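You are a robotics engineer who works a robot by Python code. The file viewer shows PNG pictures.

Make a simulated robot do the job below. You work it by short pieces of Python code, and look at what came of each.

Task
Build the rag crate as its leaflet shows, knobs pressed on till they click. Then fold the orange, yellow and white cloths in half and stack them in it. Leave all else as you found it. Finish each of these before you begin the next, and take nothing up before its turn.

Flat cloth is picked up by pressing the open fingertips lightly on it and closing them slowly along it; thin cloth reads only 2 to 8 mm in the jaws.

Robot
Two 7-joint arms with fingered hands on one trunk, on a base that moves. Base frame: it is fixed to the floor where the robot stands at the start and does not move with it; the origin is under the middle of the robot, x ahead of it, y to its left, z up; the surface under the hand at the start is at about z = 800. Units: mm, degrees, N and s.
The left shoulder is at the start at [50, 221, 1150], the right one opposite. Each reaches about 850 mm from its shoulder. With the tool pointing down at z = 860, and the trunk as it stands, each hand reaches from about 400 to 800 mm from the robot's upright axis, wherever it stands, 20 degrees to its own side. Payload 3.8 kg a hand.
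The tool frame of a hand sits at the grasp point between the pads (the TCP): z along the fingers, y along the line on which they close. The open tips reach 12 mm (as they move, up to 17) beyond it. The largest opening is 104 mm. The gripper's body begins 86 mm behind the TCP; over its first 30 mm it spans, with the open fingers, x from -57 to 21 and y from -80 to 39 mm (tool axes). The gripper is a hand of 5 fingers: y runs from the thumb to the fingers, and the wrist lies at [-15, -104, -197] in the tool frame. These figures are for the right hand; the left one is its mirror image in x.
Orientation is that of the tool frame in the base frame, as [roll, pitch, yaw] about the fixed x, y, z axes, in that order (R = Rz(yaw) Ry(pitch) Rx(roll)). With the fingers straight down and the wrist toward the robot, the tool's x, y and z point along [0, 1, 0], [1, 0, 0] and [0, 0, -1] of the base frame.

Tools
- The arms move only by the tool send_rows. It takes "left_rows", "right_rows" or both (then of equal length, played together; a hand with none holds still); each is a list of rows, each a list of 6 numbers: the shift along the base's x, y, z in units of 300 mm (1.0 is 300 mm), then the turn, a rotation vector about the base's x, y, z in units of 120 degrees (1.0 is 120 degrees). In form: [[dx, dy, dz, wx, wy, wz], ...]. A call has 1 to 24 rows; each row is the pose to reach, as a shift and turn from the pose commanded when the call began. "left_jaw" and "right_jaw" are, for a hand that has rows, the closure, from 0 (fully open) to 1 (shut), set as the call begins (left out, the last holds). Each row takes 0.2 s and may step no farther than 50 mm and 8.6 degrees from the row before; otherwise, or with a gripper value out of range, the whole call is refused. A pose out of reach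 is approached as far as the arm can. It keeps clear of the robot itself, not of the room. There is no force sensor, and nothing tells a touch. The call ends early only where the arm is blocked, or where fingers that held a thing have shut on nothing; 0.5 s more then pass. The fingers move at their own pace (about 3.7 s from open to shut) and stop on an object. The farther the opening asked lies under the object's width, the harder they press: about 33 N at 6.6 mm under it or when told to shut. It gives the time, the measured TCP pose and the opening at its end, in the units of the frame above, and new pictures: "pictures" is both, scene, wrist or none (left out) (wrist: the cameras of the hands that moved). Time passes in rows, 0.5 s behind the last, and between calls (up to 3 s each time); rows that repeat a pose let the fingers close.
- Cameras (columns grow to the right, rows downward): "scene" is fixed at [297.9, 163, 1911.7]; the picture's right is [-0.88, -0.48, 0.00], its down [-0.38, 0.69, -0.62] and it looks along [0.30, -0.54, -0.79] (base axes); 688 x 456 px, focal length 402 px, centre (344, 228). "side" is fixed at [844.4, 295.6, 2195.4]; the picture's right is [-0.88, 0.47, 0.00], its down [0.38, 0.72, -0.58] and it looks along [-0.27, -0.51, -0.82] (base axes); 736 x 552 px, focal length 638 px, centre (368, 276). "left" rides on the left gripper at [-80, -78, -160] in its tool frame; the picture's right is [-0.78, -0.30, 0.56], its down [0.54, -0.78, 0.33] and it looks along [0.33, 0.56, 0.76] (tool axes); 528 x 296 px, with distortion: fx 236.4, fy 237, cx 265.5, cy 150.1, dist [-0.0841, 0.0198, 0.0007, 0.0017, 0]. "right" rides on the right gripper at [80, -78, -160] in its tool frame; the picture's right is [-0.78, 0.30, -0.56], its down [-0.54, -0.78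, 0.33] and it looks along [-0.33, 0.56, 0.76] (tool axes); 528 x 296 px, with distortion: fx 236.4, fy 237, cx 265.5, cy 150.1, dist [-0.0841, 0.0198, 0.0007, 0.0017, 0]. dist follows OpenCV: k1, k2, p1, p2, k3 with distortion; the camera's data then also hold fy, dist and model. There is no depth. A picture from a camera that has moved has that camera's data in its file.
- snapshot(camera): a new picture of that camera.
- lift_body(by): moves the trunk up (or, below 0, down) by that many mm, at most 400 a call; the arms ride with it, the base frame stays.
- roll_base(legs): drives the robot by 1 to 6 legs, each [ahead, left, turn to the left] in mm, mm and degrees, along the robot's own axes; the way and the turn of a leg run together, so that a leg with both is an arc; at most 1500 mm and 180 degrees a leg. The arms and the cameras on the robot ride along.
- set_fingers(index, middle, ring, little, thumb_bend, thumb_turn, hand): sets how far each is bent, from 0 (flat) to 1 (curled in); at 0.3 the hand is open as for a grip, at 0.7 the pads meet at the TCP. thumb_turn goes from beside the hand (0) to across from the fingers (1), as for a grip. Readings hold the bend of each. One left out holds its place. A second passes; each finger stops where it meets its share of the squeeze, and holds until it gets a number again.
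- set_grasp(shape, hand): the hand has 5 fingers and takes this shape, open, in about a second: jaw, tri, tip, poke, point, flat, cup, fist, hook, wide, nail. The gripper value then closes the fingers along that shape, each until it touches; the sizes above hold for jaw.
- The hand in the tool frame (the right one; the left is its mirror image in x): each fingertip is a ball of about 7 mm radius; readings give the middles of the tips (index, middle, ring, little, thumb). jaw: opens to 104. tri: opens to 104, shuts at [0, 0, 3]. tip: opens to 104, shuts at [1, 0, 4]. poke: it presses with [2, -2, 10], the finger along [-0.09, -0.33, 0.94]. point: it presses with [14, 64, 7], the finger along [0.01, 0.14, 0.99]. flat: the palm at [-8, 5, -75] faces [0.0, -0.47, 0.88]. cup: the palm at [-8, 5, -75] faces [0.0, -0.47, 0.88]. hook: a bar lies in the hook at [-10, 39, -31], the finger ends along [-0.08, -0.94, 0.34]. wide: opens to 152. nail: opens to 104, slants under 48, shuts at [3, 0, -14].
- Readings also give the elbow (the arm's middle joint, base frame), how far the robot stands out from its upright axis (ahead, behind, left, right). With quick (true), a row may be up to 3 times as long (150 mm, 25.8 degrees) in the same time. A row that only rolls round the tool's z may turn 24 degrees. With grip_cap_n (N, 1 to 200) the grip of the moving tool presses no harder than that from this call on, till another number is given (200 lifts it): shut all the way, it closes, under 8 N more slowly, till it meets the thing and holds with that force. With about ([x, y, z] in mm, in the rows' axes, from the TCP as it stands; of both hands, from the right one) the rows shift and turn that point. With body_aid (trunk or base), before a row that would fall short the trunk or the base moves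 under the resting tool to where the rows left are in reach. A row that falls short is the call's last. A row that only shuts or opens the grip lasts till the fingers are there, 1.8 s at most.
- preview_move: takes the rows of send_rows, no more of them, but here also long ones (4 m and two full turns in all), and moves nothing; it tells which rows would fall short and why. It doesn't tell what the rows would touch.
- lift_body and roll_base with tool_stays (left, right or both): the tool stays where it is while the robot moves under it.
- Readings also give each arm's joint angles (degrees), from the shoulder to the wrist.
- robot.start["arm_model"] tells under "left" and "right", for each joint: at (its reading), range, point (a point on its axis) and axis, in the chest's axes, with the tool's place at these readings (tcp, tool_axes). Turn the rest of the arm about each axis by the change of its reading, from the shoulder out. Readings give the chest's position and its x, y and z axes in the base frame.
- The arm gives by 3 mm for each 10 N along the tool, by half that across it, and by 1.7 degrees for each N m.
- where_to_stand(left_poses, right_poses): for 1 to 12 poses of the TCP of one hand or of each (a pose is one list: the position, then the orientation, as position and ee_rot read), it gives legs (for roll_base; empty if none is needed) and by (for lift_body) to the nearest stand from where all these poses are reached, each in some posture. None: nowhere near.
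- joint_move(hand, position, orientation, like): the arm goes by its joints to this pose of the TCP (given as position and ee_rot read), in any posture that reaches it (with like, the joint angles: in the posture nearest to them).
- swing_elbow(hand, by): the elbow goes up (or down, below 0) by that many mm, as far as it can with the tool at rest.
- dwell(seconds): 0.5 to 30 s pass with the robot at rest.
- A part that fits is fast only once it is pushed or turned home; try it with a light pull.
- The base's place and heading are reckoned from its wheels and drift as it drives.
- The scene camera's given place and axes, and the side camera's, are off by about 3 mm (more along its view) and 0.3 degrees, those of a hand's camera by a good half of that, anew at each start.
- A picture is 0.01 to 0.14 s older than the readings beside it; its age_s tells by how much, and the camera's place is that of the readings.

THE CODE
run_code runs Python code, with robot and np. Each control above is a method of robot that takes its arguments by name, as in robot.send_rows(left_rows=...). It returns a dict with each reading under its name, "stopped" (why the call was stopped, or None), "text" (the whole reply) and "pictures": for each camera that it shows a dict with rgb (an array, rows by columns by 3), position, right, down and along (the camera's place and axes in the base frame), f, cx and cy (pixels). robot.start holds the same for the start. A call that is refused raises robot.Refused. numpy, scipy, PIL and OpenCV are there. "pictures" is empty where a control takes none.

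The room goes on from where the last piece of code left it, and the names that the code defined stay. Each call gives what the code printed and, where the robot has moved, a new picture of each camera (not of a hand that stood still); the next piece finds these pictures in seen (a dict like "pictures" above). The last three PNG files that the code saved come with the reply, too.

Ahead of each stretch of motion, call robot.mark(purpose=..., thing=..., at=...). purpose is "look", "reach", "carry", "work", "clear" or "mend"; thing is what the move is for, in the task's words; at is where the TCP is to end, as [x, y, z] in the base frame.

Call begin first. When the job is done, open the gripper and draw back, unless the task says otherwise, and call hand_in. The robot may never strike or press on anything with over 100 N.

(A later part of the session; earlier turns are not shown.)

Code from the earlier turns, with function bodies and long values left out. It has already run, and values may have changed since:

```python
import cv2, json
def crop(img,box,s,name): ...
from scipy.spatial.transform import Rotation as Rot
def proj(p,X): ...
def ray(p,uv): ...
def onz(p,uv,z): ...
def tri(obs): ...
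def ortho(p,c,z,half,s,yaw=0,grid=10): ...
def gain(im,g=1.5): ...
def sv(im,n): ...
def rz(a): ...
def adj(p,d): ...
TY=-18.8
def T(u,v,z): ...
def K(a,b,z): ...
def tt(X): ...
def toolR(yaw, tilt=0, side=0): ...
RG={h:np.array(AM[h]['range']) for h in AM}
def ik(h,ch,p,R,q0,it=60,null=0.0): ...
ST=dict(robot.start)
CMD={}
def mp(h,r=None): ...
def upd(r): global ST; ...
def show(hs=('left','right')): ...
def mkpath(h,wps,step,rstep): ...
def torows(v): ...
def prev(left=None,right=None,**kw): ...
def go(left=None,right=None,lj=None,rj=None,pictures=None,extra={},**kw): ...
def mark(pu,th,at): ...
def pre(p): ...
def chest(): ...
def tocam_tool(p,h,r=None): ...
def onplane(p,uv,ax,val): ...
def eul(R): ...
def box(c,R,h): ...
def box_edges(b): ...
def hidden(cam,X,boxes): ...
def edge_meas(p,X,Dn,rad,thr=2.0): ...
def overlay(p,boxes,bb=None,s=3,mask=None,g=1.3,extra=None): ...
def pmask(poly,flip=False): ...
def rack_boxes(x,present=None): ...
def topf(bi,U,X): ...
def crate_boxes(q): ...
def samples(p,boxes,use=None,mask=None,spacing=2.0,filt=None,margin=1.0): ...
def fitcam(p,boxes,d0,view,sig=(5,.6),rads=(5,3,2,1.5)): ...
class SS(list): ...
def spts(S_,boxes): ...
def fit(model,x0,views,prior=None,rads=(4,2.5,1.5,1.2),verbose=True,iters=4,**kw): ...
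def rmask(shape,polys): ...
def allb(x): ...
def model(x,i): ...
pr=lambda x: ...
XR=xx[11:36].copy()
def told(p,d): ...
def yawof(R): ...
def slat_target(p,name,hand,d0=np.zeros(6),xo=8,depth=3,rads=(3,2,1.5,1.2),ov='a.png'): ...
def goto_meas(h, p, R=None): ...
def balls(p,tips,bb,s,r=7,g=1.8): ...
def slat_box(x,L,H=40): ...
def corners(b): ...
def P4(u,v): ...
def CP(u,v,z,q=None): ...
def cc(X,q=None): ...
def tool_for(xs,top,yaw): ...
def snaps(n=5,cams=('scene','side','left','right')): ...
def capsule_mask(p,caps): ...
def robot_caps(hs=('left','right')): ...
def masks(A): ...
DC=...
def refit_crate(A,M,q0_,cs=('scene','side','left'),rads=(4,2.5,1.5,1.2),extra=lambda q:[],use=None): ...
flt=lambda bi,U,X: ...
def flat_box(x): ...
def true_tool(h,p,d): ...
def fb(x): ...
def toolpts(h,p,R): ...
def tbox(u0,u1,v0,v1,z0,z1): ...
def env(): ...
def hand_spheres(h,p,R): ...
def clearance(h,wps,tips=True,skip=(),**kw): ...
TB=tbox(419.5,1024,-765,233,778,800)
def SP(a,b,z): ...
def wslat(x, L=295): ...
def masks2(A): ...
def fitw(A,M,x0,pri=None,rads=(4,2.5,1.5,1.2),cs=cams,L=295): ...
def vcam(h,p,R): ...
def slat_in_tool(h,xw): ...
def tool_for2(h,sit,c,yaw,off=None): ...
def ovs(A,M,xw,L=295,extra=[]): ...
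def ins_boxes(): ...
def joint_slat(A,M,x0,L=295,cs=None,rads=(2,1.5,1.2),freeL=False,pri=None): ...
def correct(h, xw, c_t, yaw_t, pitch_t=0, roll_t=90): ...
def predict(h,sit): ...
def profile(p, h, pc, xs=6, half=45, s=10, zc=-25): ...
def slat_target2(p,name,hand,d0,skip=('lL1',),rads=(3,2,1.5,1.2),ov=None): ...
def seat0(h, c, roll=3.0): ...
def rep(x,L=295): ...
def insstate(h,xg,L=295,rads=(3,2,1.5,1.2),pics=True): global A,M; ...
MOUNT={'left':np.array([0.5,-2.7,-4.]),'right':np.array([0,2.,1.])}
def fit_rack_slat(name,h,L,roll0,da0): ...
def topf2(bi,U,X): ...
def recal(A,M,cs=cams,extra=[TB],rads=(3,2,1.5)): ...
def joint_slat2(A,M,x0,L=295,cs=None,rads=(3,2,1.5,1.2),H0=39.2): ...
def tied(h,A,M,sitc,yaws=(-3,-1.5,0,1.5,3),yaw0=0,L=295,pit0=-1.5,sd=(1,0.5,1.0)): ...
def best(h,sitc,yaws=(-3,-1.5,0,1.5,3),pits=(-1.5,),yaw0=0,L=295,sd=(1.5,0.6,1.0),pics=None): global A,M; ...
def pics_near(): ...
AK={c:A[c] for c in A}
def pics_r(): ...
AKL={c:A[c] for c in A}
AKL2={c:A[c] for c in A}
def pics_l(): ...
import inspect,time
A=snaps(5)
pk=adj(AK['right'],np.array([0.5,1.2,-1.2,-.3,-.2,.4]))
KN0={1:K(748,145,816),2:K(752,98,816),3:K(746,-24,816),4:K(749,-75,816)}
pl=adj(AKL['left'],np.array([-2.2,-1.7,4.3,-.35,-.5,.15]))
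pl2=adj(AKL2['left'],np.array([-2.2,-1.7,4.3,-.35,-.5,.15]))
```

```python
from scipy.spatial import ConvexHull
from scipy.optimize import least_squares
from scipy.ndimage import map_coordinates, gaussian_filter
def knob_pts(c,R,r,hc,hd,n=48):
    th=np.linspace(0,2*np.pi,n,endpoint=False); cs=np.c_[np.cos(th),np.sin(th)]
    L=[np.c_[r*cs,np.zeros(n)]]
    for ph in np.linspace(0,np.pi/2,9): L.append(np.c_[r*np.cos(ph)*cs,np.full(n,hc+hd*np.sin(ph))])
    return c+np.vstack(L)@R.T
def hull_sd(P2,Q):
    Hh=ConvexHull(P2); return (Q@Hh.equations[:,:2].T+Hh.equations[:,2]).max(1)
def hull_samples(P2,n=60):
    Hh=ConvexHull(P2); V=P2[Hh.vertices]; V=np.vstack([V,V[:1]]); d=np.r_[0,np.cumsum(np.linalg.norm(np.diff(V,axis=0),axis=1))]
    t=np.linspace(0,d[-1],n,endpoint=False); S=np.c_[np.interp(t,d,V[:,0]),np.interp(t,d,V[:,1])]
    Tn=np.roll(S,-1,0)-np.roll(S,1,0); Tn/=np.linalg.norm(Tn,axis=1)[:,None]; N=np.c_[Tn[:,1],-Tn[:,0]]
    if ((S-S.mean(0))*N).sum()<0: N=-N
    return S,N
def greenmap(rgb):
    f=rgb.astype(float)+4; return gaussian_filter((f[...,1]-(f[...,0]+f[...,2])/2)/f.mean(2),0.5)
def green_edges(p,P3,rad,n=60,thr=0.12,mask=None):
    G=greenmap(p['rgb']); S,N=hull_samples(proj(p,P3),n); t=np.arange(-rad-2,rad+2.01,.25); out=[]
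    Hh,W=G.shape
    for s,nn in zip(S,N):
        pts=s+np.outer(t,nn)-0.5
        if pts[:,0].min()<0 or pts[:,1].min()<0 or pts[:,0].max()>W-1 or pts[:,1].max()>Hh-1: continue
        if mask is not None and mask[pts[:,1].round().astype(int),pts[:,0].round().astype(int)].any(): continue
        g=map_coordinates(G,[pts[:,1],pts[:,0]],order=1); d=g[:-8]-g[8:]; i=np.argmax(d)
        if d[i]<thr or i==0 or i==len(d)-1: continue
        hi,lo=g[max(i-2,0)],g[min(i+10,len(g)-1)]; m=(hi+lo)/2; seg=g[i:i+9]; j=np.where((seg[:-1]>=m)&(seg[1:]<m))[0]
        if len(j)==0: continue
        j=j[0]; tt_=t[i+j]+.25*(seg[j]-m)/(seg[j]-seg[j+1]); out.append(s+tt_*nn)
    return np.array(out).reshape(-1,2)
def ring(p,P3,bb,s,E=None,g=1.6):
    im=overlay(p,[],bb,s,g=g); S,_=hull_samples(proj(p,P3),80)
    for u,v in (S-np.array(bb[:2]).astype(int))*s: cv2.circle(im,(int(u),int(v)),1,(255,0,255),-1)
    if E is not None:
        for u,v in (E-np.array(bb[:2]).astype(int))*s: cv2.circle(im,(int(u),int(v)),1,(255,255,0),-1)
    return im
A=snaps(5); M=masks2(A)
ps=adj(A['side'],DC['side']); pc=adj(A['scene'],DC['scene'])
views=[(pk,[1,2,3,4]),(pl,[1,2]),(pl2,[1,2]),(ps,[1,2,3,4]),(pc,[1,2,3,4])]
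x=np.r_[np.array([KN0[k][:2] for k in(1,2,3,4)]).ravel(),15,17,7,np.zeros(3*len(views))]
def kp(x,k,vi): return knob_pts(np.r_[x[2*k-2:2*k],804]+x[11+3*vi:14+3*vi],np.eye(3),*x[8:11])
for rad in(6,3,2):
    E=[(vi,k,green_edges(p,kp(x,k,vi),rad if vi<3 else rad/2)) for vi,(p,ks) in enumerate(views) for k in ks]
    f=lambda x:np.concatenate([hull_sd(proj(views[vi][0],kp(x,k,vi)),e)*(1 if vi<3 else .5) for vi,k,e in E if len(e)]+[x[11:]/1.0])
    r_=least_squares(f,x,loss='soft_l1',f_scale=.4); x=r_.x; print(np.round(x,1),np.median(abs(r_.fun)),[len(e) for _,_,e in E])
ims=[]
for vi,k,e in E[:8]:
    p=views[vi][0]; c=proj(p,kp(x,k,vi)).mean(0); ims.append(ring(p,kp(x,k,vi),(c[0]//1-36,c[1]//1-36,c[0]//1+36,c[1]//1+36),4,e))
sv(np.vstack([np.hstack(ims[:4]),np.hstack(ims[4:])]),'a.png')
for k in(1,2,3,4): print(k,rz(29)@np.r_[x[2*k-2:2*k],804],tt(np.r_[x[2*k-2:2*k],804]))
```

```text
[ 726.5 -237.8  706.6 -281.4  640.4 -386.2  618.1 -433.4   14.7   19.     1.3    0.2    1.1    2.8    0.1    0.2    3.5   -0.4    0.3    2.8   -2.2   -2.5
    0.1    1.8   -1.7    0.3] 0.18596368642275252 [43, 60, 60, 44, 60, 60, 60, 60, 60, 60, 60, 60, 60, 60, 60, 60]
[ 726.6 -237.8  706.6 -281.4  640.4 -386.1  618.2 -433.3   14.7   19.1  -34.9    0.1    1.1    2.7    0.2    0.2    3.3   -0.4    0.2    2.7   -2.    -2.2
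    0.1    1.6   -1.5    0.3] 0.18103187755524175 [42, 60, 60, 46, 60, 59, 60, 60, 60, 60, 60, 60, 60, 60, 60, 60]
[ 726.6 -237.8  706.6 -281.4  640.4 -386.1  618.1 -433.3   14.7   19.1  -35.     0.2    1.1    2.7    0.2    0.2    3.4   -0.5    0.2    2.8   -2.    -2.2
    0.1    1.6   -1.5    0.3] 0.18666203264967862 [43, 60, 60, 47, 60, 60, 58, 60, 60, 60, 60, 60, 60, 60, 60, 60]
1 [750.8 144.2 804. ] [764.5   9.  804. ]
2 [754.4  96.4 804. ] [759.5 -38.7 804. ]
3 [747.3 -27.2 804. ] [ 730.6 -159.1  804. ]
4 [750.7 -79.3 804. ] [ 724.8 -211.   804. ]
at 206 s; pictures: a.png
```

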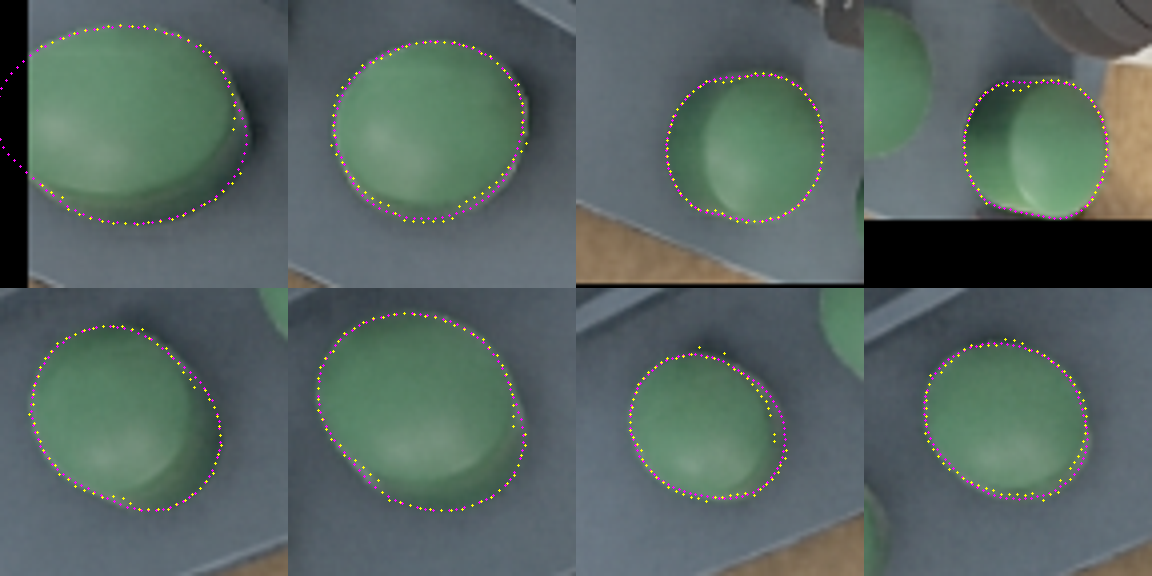

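```python
XK=x.copy(); KN={k:np.r_[XK[2*k-2:2*k],804] for k in(1,2,3,4)}
recal(A,M,['right','left','side','scene'],extra=[TB]+ins_boxes())
pr=adj(A['right'],DC['right']); plf=adj(A['left'],DC['left'])
ims=[]
for p,k in((pr,1),(pr,2),(plf,1),(plf,2)):
    P3=knob_pts(KN[k],np.eye(3),15,19,5); c=proj(p,P3).mean(0); print(k,c)
    ims.append(ring(p,P3,(c[0]//1-20,c[1]//1-20,c[0]//1+20,c[1]//1+20),8))
i2=[]
for (u,v) in((-90,-155),(-90,155),(90,155)):
    c=proj(pr,CP(u,v,900)[None])[0]; i2.append(overlay(pr,[],(c[0]//1-20,c[1]//1-20,c[0]//1+20,c[1]//1+20),8,g=1.8))
i2.append(np.zeros_like(i2[0]))
sv(np.vstack([np.hstack(ims),np.hstack(i2)]),'a.png')
sv(overlay(plf,[],None,2.5,g=1.6),'b.png')
crop(gain(A['side']['rgb'],1.0),(185,125,245,225),10,'c.png')
```

```text
v0 n645/712 e0.14
   right [-1.8  4.7 -1.4 -0.6 -0.1  0.6]
 v0 n463/514 e0.25
   left [ 0.7 -0.6  4.3 -0.3 -0.4  0.1]
 v0 n850/942 e0.34
   side [-0.5  0.5  1.5  0.  -0.2 -0. ]
 v0 n720/778 e0.27
   scene [ 3.5  1.5 -0.8 -0.2 -0.  -0.1]
1 [337.9 229.4]
2 [337.2 254.8]
1 [158.8 148.7]
2 [159.2 127.8]
at 206 s; pictures: a.png, b.png, c.png
```

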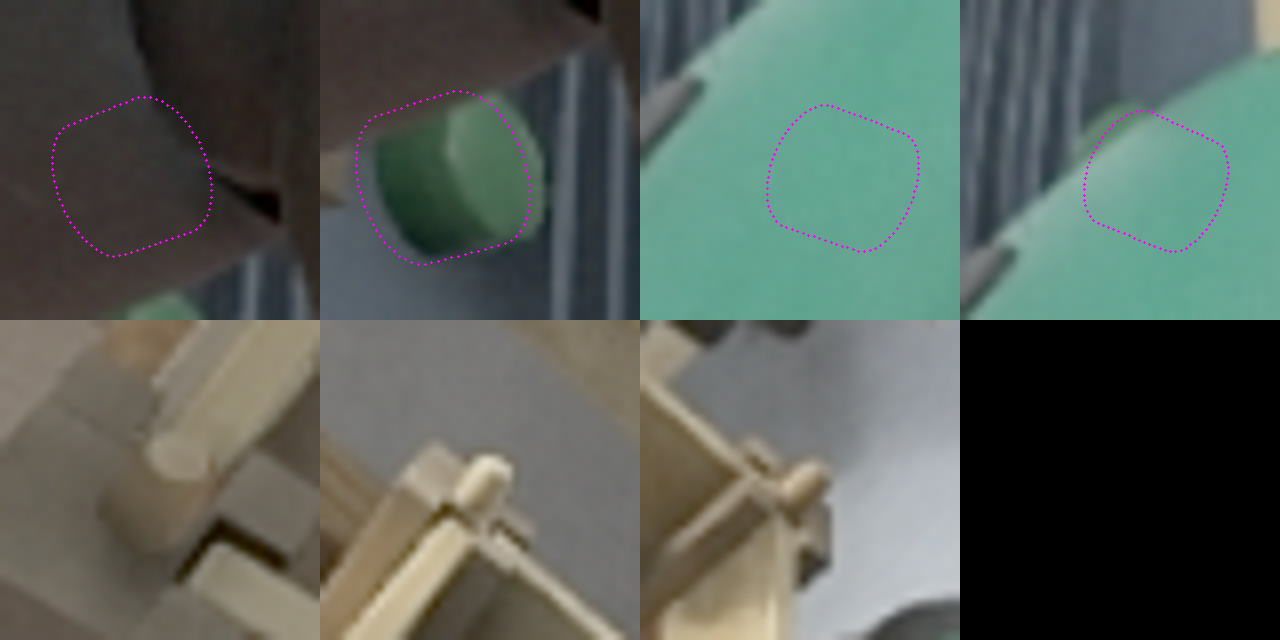

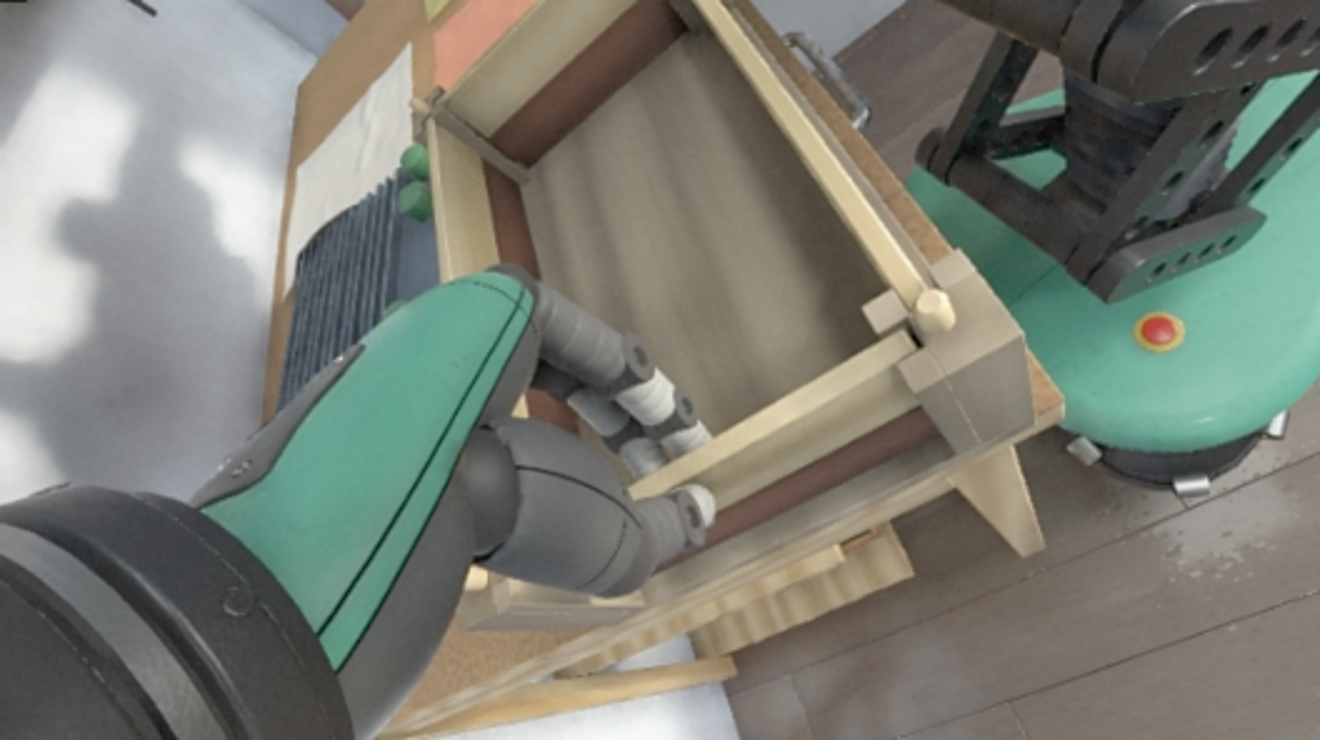

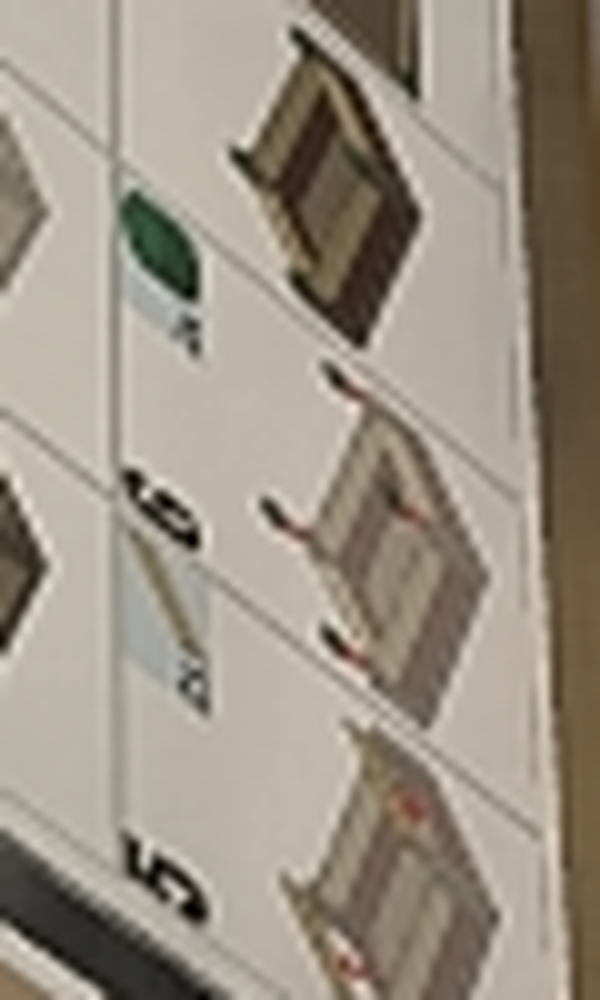

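```python
RB=rack_boxes(XR,[])
for c,R_,h in RB[:4]: print(rz(29)@c,h,eul(R_))
print(ST['right_fingertips'],ST['left_fingertips'],ST['right_gripper_width'])
Rr=mp('right'); print([np.round(np.array(f),1) for f in ST['right_fingertips']])
ch=chest()
for h,targets,yaws in(('left',{'k1':KN[1]+[0,0,16],'k2':KN[2]+[0,0,16],'NL':CP(-90,155,912),'FL':CP(90,155,912)},(20,0,-20,-40,-60,-80,-100)),('right',{'k3':KN[3]+[0,0,16],'k4':KN[4]+[0,0,16],'NR':CP(-90,-155,912),'FR':CP(90,-155,912)},(-40,-20,0,20,40,60,80,100))):
    for n,p in targets.items():
        s=''
        for y in yaws:
            q,e,m,P=ik(h,ch,p,toolR(TY+y),ST[h+'_joint angles'],null=15); s+=' %d:%s'%(y,('%.0f'%m if e<1 else 'x%.0f'%e))
        print(h,n,s)
# peg size
ims=[]
for p,(u,v) in((plf,(-90,155)),(pr,(-90,-155)),(pr,(-90,155))):
    c=proj(p,CP(u,v,900)[None])[0]
    th=np.linspace(0,2*np.pi,40); P3=np.vstack([CP(u,v,z)+np.c_[r*np.cos(th),r*np.sin(th),0*th] for r,z in((5,894.7),(5,906.7),(3.2,909.7))])
    ims.append(overlay(p,[],(c[0]//1-20,c[1]//1-20,c[0]//1+20,c[1]//1+20),10,g=1.3 if p is plf else 1.8,extra=P3))
sv(np.hstack(ims),'a.png')
```

```text
[    0.     0. -1000.] [1. 1. 1.] [0.0, 0.0, 0.0]
[    0.     0. -1000.] [1. 1. 1.] [0.0, 0.0, 0.0]
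[    0.     0. -1000.] [1. 1. 1.] [0.0, 0.0, 0.0]
[    0.     0. -1000.] [1. 1. 1.] [0.0, 0.0, 0.0]
[[8.5, 21.8, 4.1], [-8.5, 22.3, 3.9], [-24.4, -7.7, -56.9], [-36.2, -8.2, -61.9], [0.1, -23.4, 2.9]] [[-9.2, 8.2, 4.2], [8.8, 10.9, 3.4], [24.8, -5.2, -64.8], [37.8, -5.7, -70.9], [-0.2, -7.9, 3.1]] 28.6
[array([ 8.5, 21.8,  4.1]), array([-8.5, 22.3,  3.9]), array([-24.4,  -7.7, -56.9]), array([-36.2,  -8.2, -61.9]), array([  0.1, -23.4,   2.9])]
left k1  20:27 0:32 -20:35 -40:36 -60:32 -80:24 -100:x22
left k2  20:21 0:27 -20:30 -40:31 -60:28 -80:20 -100:x22
left NL  20:x150 0:x130 -20:x67 -40:1 -60:8 -80:15 -100:22
left FL  20:23 0:24 -20:29 -40:36 -60:39 -80:32 -100:25
right k3  -40:26 -20:36 0:34 20:34 40:39 60:45 80:49 100:42
right k4  -40:28 -20:32 0:30 20:32 40:37 60:45 80:46 100:41
right NR  -40:0 -20:x40 0:x106 20:x172 40:x213 60:x168 80:x92 100:x18
right FR  -40:22 -20:19 0:14 20:12 40:14 60:20 80:27 100:36
at 206 s; pictures: a.png
```

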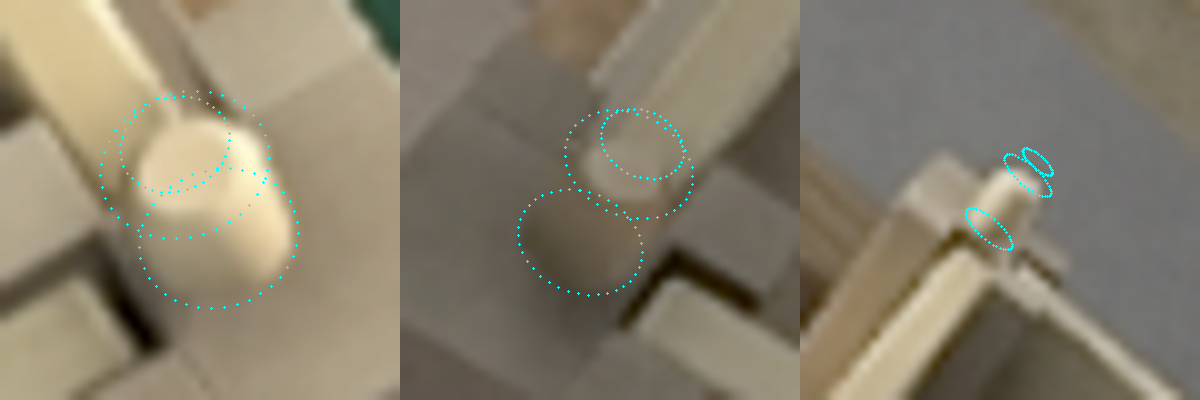

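```python
for c,R_,h in RB[21:]+RB[:21]:
    if c[2]>0: print(np.round(rz(29)@c,1),h,eul(R_))
for h,targets,yaws in(('left',{'NL':CP(-90,155,912),'NR':CP(-90,-155,912),'FR':CP(90,-155,912)},(-60,-75,-90,-105,-120,-135)),('right',{'NR':CP(-90,-155,912),'NRh':CP(-90,-155,940),'k3':KN[3]+[0,0,16],'k4':KN[4]+[0,0,16]},(-80,-60,100,110,120,130,140))):
    for n,p in targets.items():
        s=''
        for y in yaws:
            q,e,m,P=ik(h,ch,p,toolR(TY+y),ST[h+'_joint angles'],null=15); s+=' %d:%s'%(y,('%.0f'%m if e<1 else 'x%.0f'%e))
        print(h,n,s)
print(RG)
sv(ortho(pk,K(765,30,0),820,(60,150),4,yaw=-29),'a.png')
```

```text
left NL  -60:8 -75:14 -90:19 -105:23 -120:22 -135:18
left NR  -60:7 -75:11 -90:16 -105:22 -120:29 -135:35
left FR  -60:40 -75:39 -90:37 -105:33 -120:29 -135:23
right NR  -80:0 -60:1 100:x18 110:2 120:5 130:9 140:12
right NRh  -80:0 -60:2 100:x24 110:1 120:5 130:8 140:12
right k3  -80:18 -60:21 100:42 110:41 120:39 130:32 140:26
right k4  -80:18 -60:21 100:41 110:40 120:37 130:31 140:25
{'left': array([[ -66.,  170.],
       [ -23.,  147.],
       [-147.,  147.],
       [   2.,  144.],
       [-164.,  164.],
       [-115.,  115.],
       [-172.,  172.]]), 'right': array([[ -66.,  170.],
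       [ -23.,  147.],
       [-147.,  147.],
       [   2.,  144.],
       [-164.,  164.],
       [-115.,  115.],
       [-172.,  172.]])}
at 206 s; pictures: a.png
```

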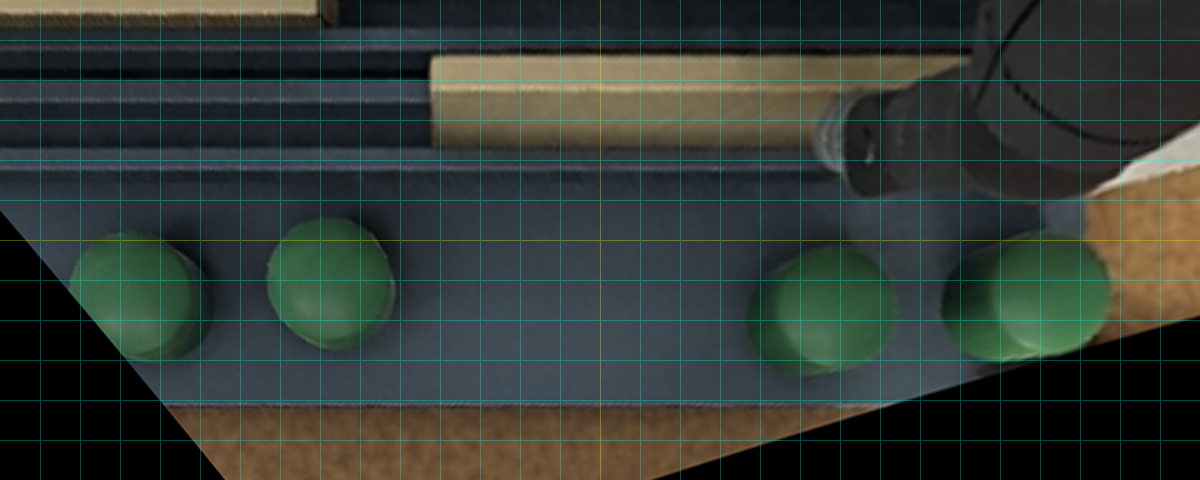

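```python
p,R=CMD['left']
Rk=toolR(TY-76)
hov=KN[2]+[0,0,54]
W=[(p+[0,0,38],R),(T(640,100,930),toolR(TY-83)),(T(740,-15,900),Rk),(hov,Rk)]
clearance('left',W,skip=())
print(prev(left=W))
```

```text
left 13 rows; joint margin 21; near: {('tip', 'rack'): (10, 12)}
13 rows: every row is in reach
left fingertips at the last pose, as now bent (base frame): [[696.0, -288.0, 855.0], [714.0, -291.0, 855.0], [731.0, -277.0, 924.0], [743.0, -277.0, 930.0], [706.0, -271.0, 856.0]]
None
at 206 s; pictures: scene, side
```

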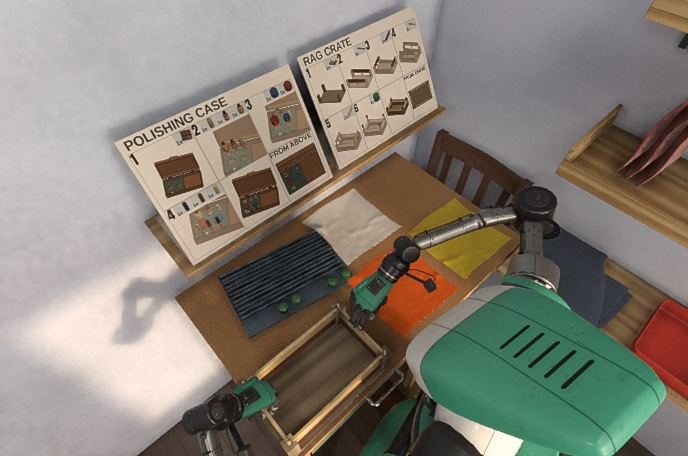

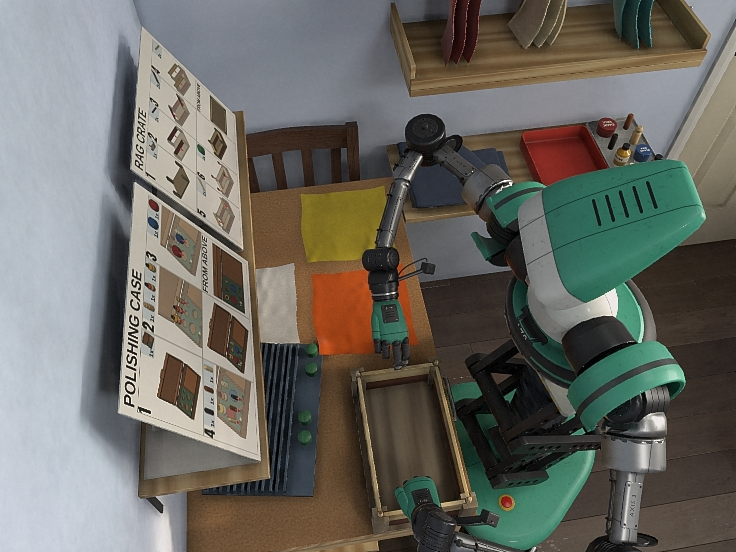

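```python
mark('clear','light short slat',p+[0,0,38])
go(left=[(p+[0,0,2],R)],n=2,ease=False,lj=1-38/104)
mark('reach','green knob',hov)
go(left=W)
show(['left']); print(ST['left_fingertips'])
A=snaps(4); M=masks2(A)
DC['left']=np.array([-2.2,-1.7,4.3,-.35,-.5,.15])
pl_=adj(A['left'],DC['left'])
sv(overlay(pl_,[],None,2.5,g=1.6,extra=np.vstack([knob_pts(KN[k],np.eye(3),15,20,3)[:96] for k in KN])),'a.png')
```

```text
left pos [ 705.6 -281.   858.3] tab [758.5 -38.6 858.3] rot [180.0, 0.1, -4.9] w 36.6 q [71.1, -1.6, -49.2, 47.5, 71.7, -74.8, -54.0] elb [ 440.6  182.8 1034.9] cmd-meas [ 1.  -0.4 -0.3]
t 209.7 base [134.3, -115.0, -7.2] chest [146.1, -118.6, 1154.4] [0.9822, -0.1267, -0.1387] [-228.0, 229.0]
[[-9.6, 25.8, 4.0], [8.6, 26.1, 3.4], [25.3, -6.9, -54.8], [37.1, -8.0, -61.7], [-0.4, -26.4, 3.1]]
at 210 s; pictures: scene, left, side, a.png
```

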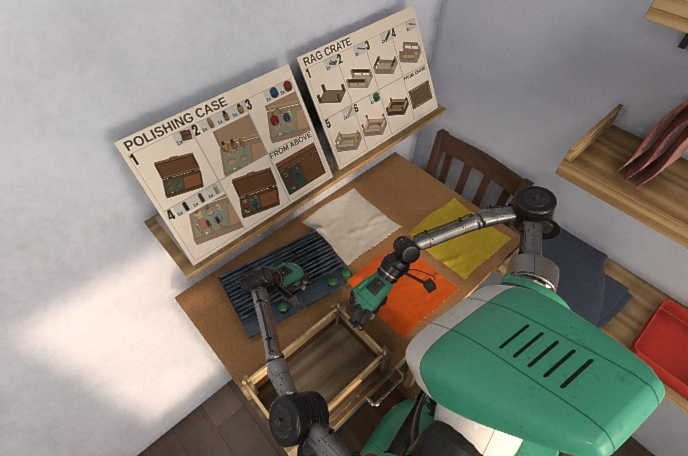

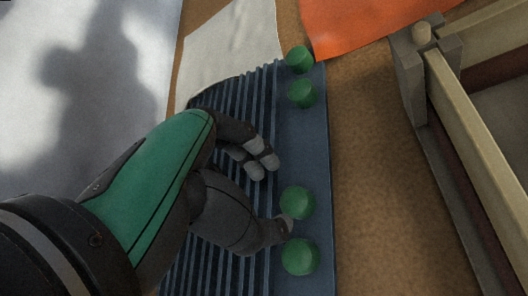

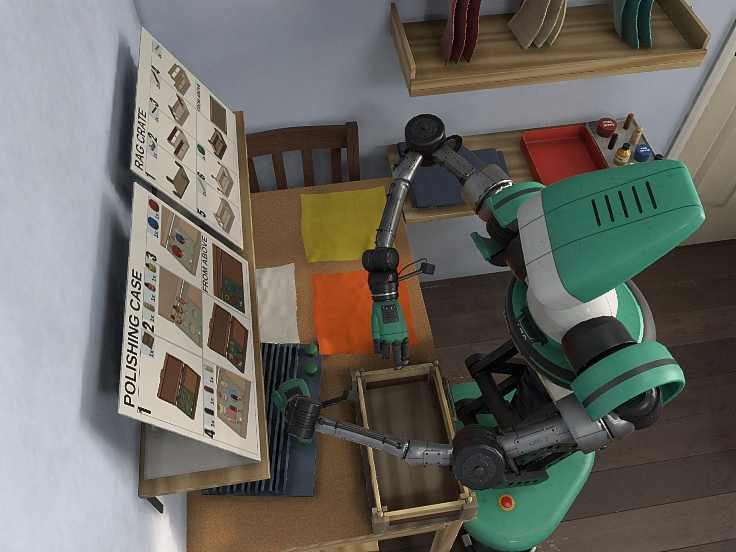

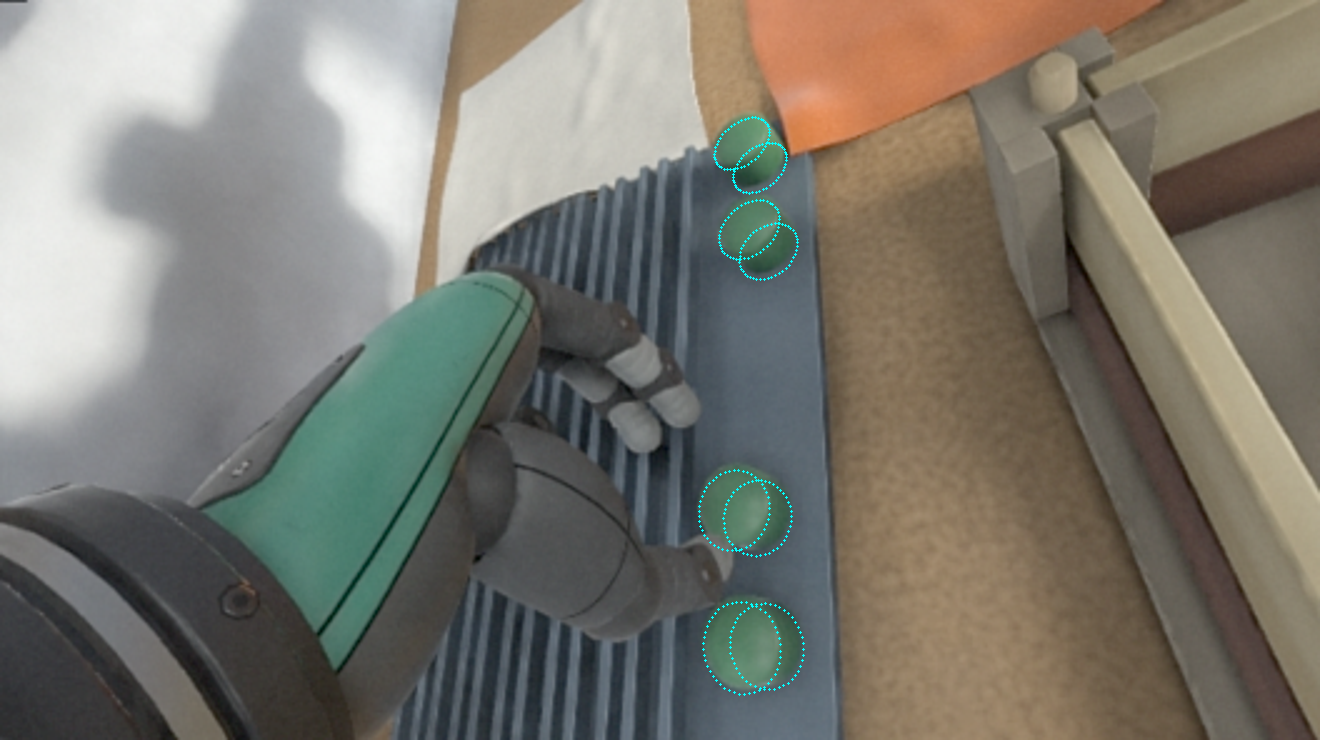

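```python
recal(A,M,['left'],extra=[TB]+ins_boxes())
pl_=adj(A['left'],DC['left']); AKL3=A['left']; DKL3=DC['left'].copy()
views=[(pl_,[1,2,3,4]),(pk,[1,2,3,4]),(pl,[1,2]),(pl2,[1,2]),(ps,[1,2,3,4]),(pc,[1,2,3,4])]
x=np.r_[XK[:8],15,19,3,np.zeros(3*len(views))]
for rad in(4,2):
    E=[(vi,k,green_edges(p,kp(x,k,vi),rad if vi<4 else rad/2)) for vi,(p,ks) in enumerate(views) for k in ks]
    f=lambda x:np.concatenate([hull_sd(proj(views[vi][0],kp(x,k,vi)),e)*(1 if vi<4 else .3) for vi,k,e in E if len(e)]+[x[11:14]/0.3,x[14:]/1.5,[(x[10]-4)/2]])
    r_=least_squares(f,x,loss='soft_l1',f_scale=.4); x=r_.x; print(np.round(x,1),np.median(abs(r_.fun)))
ims=[]
for vi,k,e in E[:4]:
    p=views[vi][0]; c=proj(p,kp(x,k,vi)).mean(0); ims.append(ring(p,kp(x,k,vi),(c[0]//1-30,c[1]//1-30,c[0]//1+30,c[1]//1+30),5,e))
sv(np.hstack(ims),'a.png')
tp,tR=true_tool('left',A['left'],DC['left']); print(tp)
tips=[tp+tR@(np.array(f_)-np.array(MOUNT['left'])) for f_ in np.array(ST['left_fingertips'])[[0,1,4]]]
sv(balls(pl_,tips,(220,130,330,260),7),'b.png')
```

```text
v0 n250/262 e0.16
   left [ 0.2 -0.8  4.7 -0.2 -0.3  0.2]
[ 727.7 -238.3  707.4 -282.4  640.6 -388.3  618.  -435.8   14.8   19.2    2.6    0.    -0.     0.1   -0.2    2.1    0.5   -0.1    0.8    1.4   -0.9    1.
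    0.6   -2.7   -1.    -0.     1.1   -0.3    0.1] 0.17595925929640543
[ 727.7 -238.3  707.4 -282.4  640.6 -388.3  618.1 -435.8   14.8   19.2    2.4    0.    -0.     0.1   -0.2    2.1    0.5   -0.1    0.9    1.3   -0.9    1.
    0.6   -2.6   -0.7   -0.     1.1   -0.2    0. ] 0.182709899955222
[ 706.9 -282.1  863.7]
at 210 s; pictures: a.png, b.png
```

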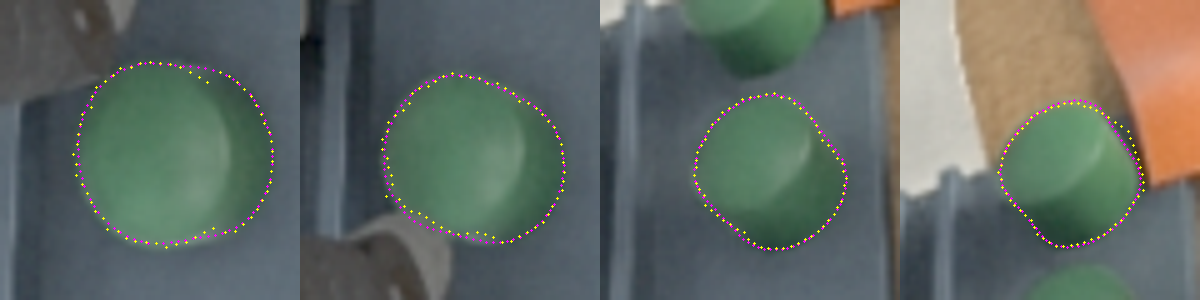

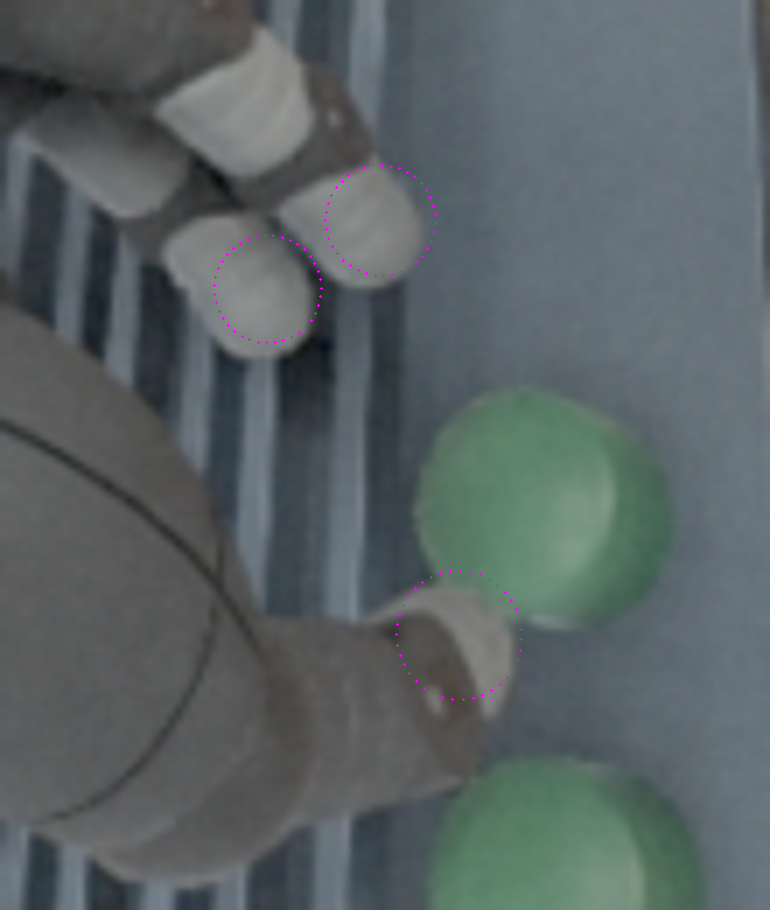

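```python
XK=x.copy(); KN={k:np.r_[XK[2*k-2:2*k],804] for k in(1,2,3,4)}; KD=(14.9,19.3,2.6)
OFF={'left':np.array([1.2,1.8,3.9])}
def knob_grasp(h,c,hb=12.5):
    tp,tR=true_tool(h,A[h],DC[h]); want=c+[0,0,hb]-tR@(OFF[h]+[(-.45 if h=='left' else 0),0,3.5])
    return CMD[h][0]+want-tp
g=knob_grasp('left',KN[2]); print(g,g-CMD['left'][0])
R=CMD['left'][1]
mark('reach','green knob',g)
go(left=[(g+[0,0,22],R),(g,R)],n=3,ease=False)
show(['left'])
A1=snaps(2,('left',))
go(left=[(g,R)],n=1,ease=False,lj=1,extra=dict(grip_cap_n=7))
show(['left']); print(ST['left_fingertips'])
A=snaps(4)
sv(np.hstack([overlay(a['left'],[],(220,110,340,260),5,g=1.8) for a in(A1,A)]),'a.png')
```

```text
[ 706.4 -279.8  818.2] [ -0.2   1.6 -39.8]
left pos [ 705.4 -278.8  819. ] tab [757.6 -36.6 819. ] rot [179.9, -0.1, -4.9] w 36.6 q [70.3, -1.4, -54.5, 43.5, 76.2, -69.4, -57.6] elb [ 437.9  181.6 1029.9] cmd-meas [ 1.  -1.  -0.8]
t 210.9 base [134.3, -115.0, -7.2] chest [145.8, -118.4, 1154.8] [0.9823, -0.1267, -0.1381] [-228.0, 229.0]
left pos [ 705.  -279.3  818.7] tab [757.4 -37.2 818.7] rot [179.9, 0.0, -4.9] w 22.0 q [70.2, -1.4, -54.5, 43.5, 76.2, -69.4, -57.6] elb [ 437.8  181.6 1029. ] cmd-meas [ 1.4 -0.5 -0.5]
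t 212.4 base [134.3, -115.0, -7.2] chest [145.9, -118.4, 1154.7] [0.9823, -0.1267, -0.1382] [-228.0, 229.0]
[[-9.1, 17.3, 4.0], [9.1, 18.1, 3.8], [24.4, -7.4, -60.0], [36.6, -8.5, -65.5], [-0.5, -21.3, 3.5]]
at 212 s; pictures: scene, left, side, a.png
```

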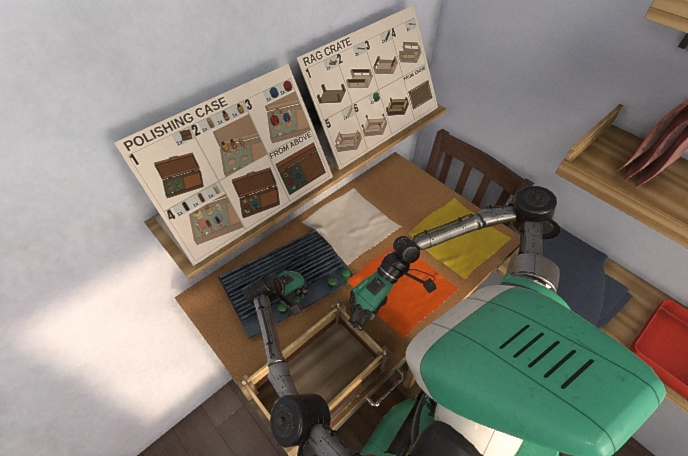

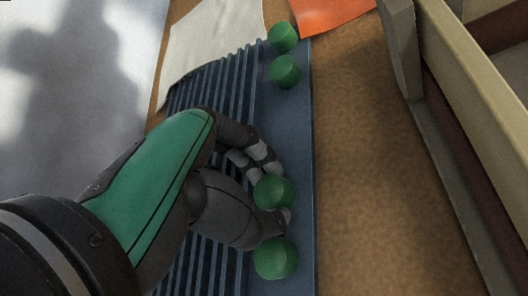

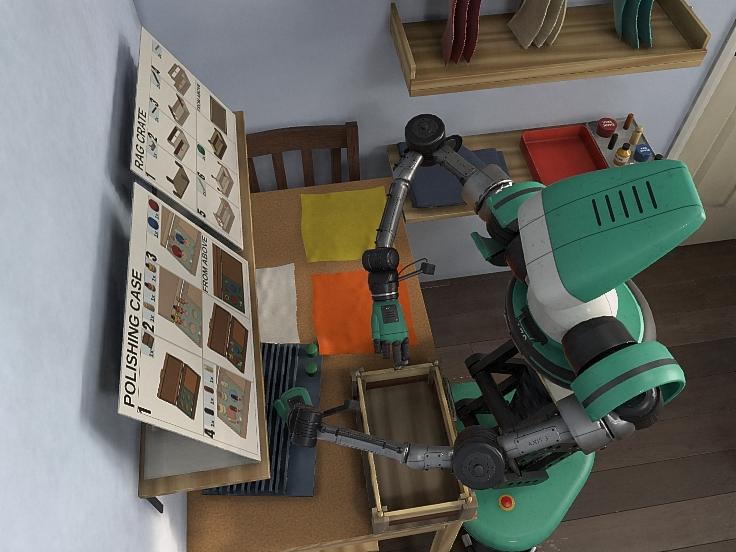

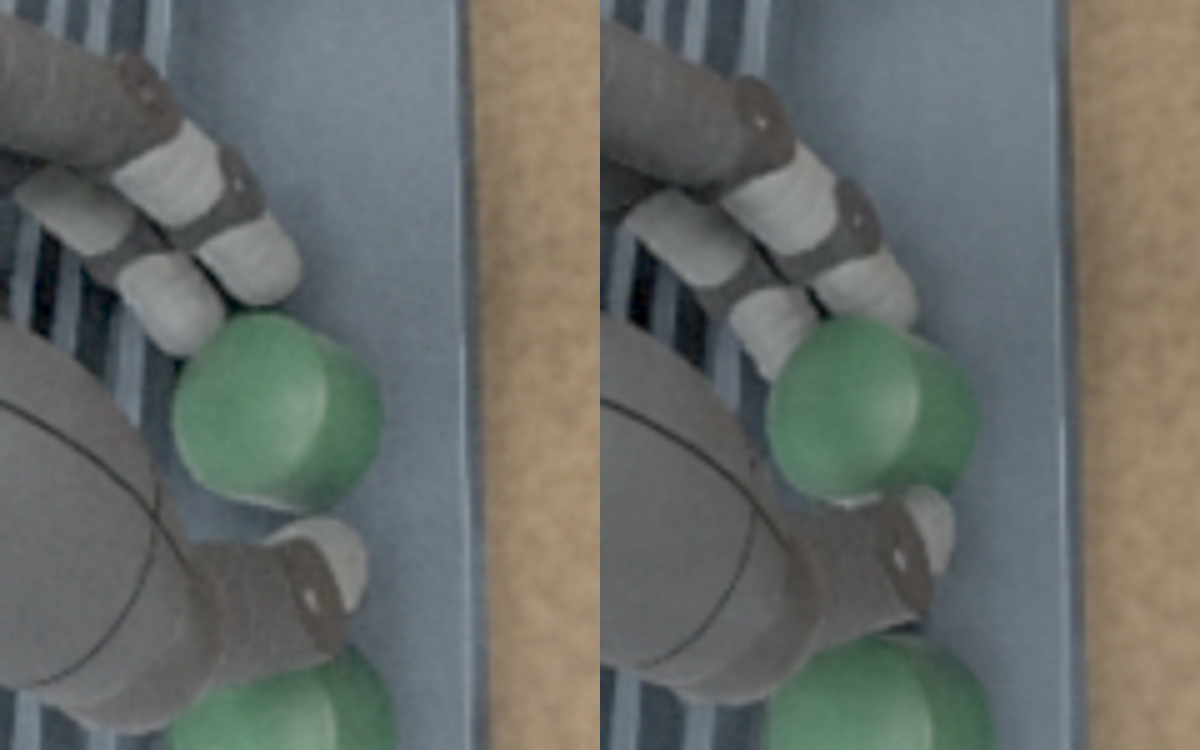

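```python
def kfit(views,c0,prior,rads=(4,2),masks_=None,tilt_sd=2.0,w=None):
    x=np.r_[c0,0,0]; Rk_=lambda x:Rot.from_rotvec(np.radians([x[3],x[4],0])).as_matrix()
    P=lambda x:knob_pts(x[:3],Rk_(x),*KD); w=w or [1]*len(views)
    for rad in rads:
        E=[green_edges(p,P(x),rad,mask=None if masks_ is None else masks_[i]) for i,p in enumerate(views)]
        f=lambda x:np.concatenate([hull_sd(proj(p,P(x)),e)*w_ for p,e,w_ in zip(views,E,w) if len(e)]+[np.atleast_1d(prior(x)),x[3:]/tilt_sd])
        r_=least_squares(f,x,loss='soft_l1',f_scale=.3); x=r_.x
    ims=[]
    for p,e in zip(views,E):
        uv=proj(p,P(x)); c=uv.mean(0); hw=int(max(np.ptp(uv,axis=0))*0.9+4); im=ring(p,P(x),(c[0]//1-hw,c[1]//1-hw,c[0]//1+hw,c[1]//1+hw),200/hw,e); ims.append(cv2.resize(im,(400,400)))
    kfit.im=np.hstack(ims); print('knob',np.round(x,1),'err %.2f'%np.median(abs(r_.fun)),[len(e) for e in E]); return x
def in_tool(h,c):
    tp,tR=true_tool(h,A[h],DC[h]); return tR.T@(c-tp)
M=masks2(A); recal(A,M,['left'],extra=[TB]+ins_boxes())
xk=kfit([adj(A['left'],DC['left'])],KN[2],lambda x:(x[2]-804)/.1); KT=in_tool('left',xk[:3]); print(KT); sv(kfit.im,'a.png')
p,R=CMD['left']; Rn=toolR(TY-92)
pegNL=CP(-90,155,894.7); hov=pegNL+[0,0,22]-Rn@KT-[0.7-1,-0.6+1,4.3+.5]
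W=[(p+[0,0,30],R),(T(725,0,925),toolR(TY-78)),(T(640,85,945),toolR(TY-83)),(hov+[0,0,10]+rz(TY)@[30,-22,0],Rn),(hov,Rn)]
print(hov); clearance('left',W)
```

```text
v0 n167/184 e0.15
   left [ 1.1  0.5  6.1 -0.3 -0.2  0.1]
knob [ 708.9 -282.6  804.     0.2    0.7] err 0.24 [53]
[ 2.1  2.9 21.5]
[495.5  67.2 933.4]
left 15 rows; joint margin 19; near: {('tip', 'rack'): (7, 0), ('tip', 'post-11'): (11, 14)}
at 212 s; pictures: a.png
```

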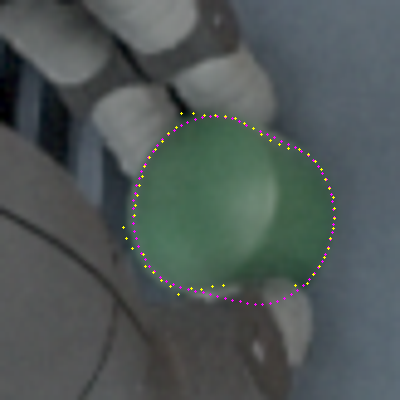

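```python
mark('carry','green knob',hov)
go(left=W)
show(['left']); print(ST['left_fingertips'])
A=snaps(5); M=masks2(A); DC['left']=np.array([0.7,-0.6,4.3,-.3,-.4,.1]); recal(A,M,['left','right'],extra=[TB]+ins_boxes())
def kviews(h):
    o='right' if h=='left' else 'left'
    return [adj(A[h],DC[h]),adj(A[o],DC[o])]
tp,tR=true_tool('left',A['left'],DC['left']); c0=tp+tR@KT; print(c0-pegNL)
V_=kviews('left')
xk=kfit(V_,c0,lambda x:(x[2]-c0[2])/2); print(xk[:3]-pegNL,in_tool('left',xk[:3])); sv(kfit.im,'a.png')
```

```text
left pos [494.3  68.4 933.9] tab [445.9 224.  933.9] rot [-179.9, -0.3, -20.9] w 22.4 q [26.3, 79.8, -18.3, 125.4, 115.8, -80.1, -66.6] elb [ 159.   447.9 1101.9] cmd-meas [ 1.2 -1.2 -0.5]
t 215.9 base [134.3, -115.0, -7.2] chest [145.2, -118.2, 1155.6] [0.9825, -0.1269, -0.1365] [-228.0, 229.0]
[[-8.3, 17.7, 3.3], [8.3, 18.1, 4.0], [24.4, -4.2, -65.8], [37.0, -4.9, -69.6], [-0.4, -20.4, 3.0]]
 v0 n824/867 e0.25
   left [ 0.7 -0.6  3.9 -0.3 -0.3  0.1]
 v0 n649/712 e0.17
   right [-1.7  4.7 -1.4 -0.6 -0.1  0.6]
[ 1.  -0.7 22.4]
knob [495.5  65.  922.2  -8.   -4.3] err 0.27 [52, 5]
[-0.6  0.9 27.5] [ 0.1  2.1 16.3]
at 216 s; pictures: scene, left, side, a.png
```

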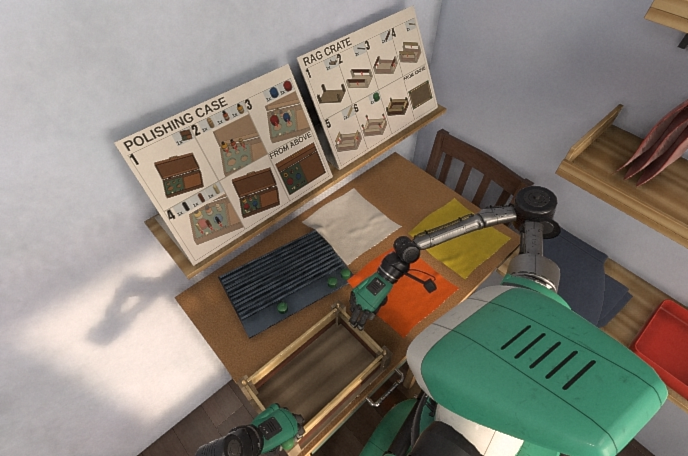

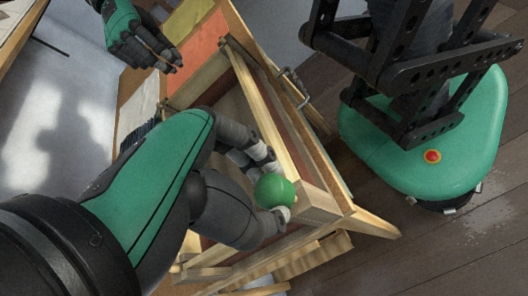

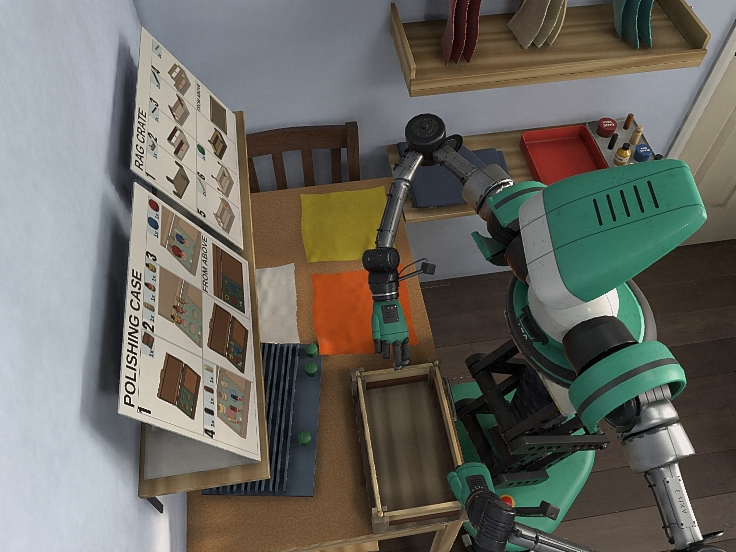

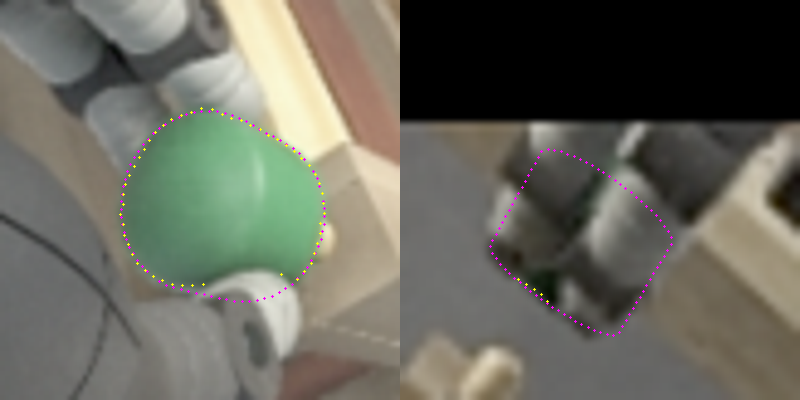

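```python
sv(np.hstack([overlay(a['left'],[],(235,140,325,240),7,g=g_) for a,g_ in((A1,1.8),(A,1.2))]),'a.png')
c=proj(V_[1],xk[:3][None])[0]
sv(overlay(V_[1],[],(c[0]//1-35,0,c[0]//1+35,50),16,g=1.8),'b.png')
ps=adj(A['side'],DC['side']); pc=adj(A['scene'],DC['scene'])
ims=[]
for p in(ps,pc):
    c=proj(p,xk[:3][None])[0]; ims.append(overlay(p,[],(c[0]//1-25,c[1]//1-25,c[0]//1+25,c[1]//1+25),10,g=1.5))
sv(np.hstack(ims),'c.png')
```

```text
at 216 s; pictures: a.png, b.png, c.png
```

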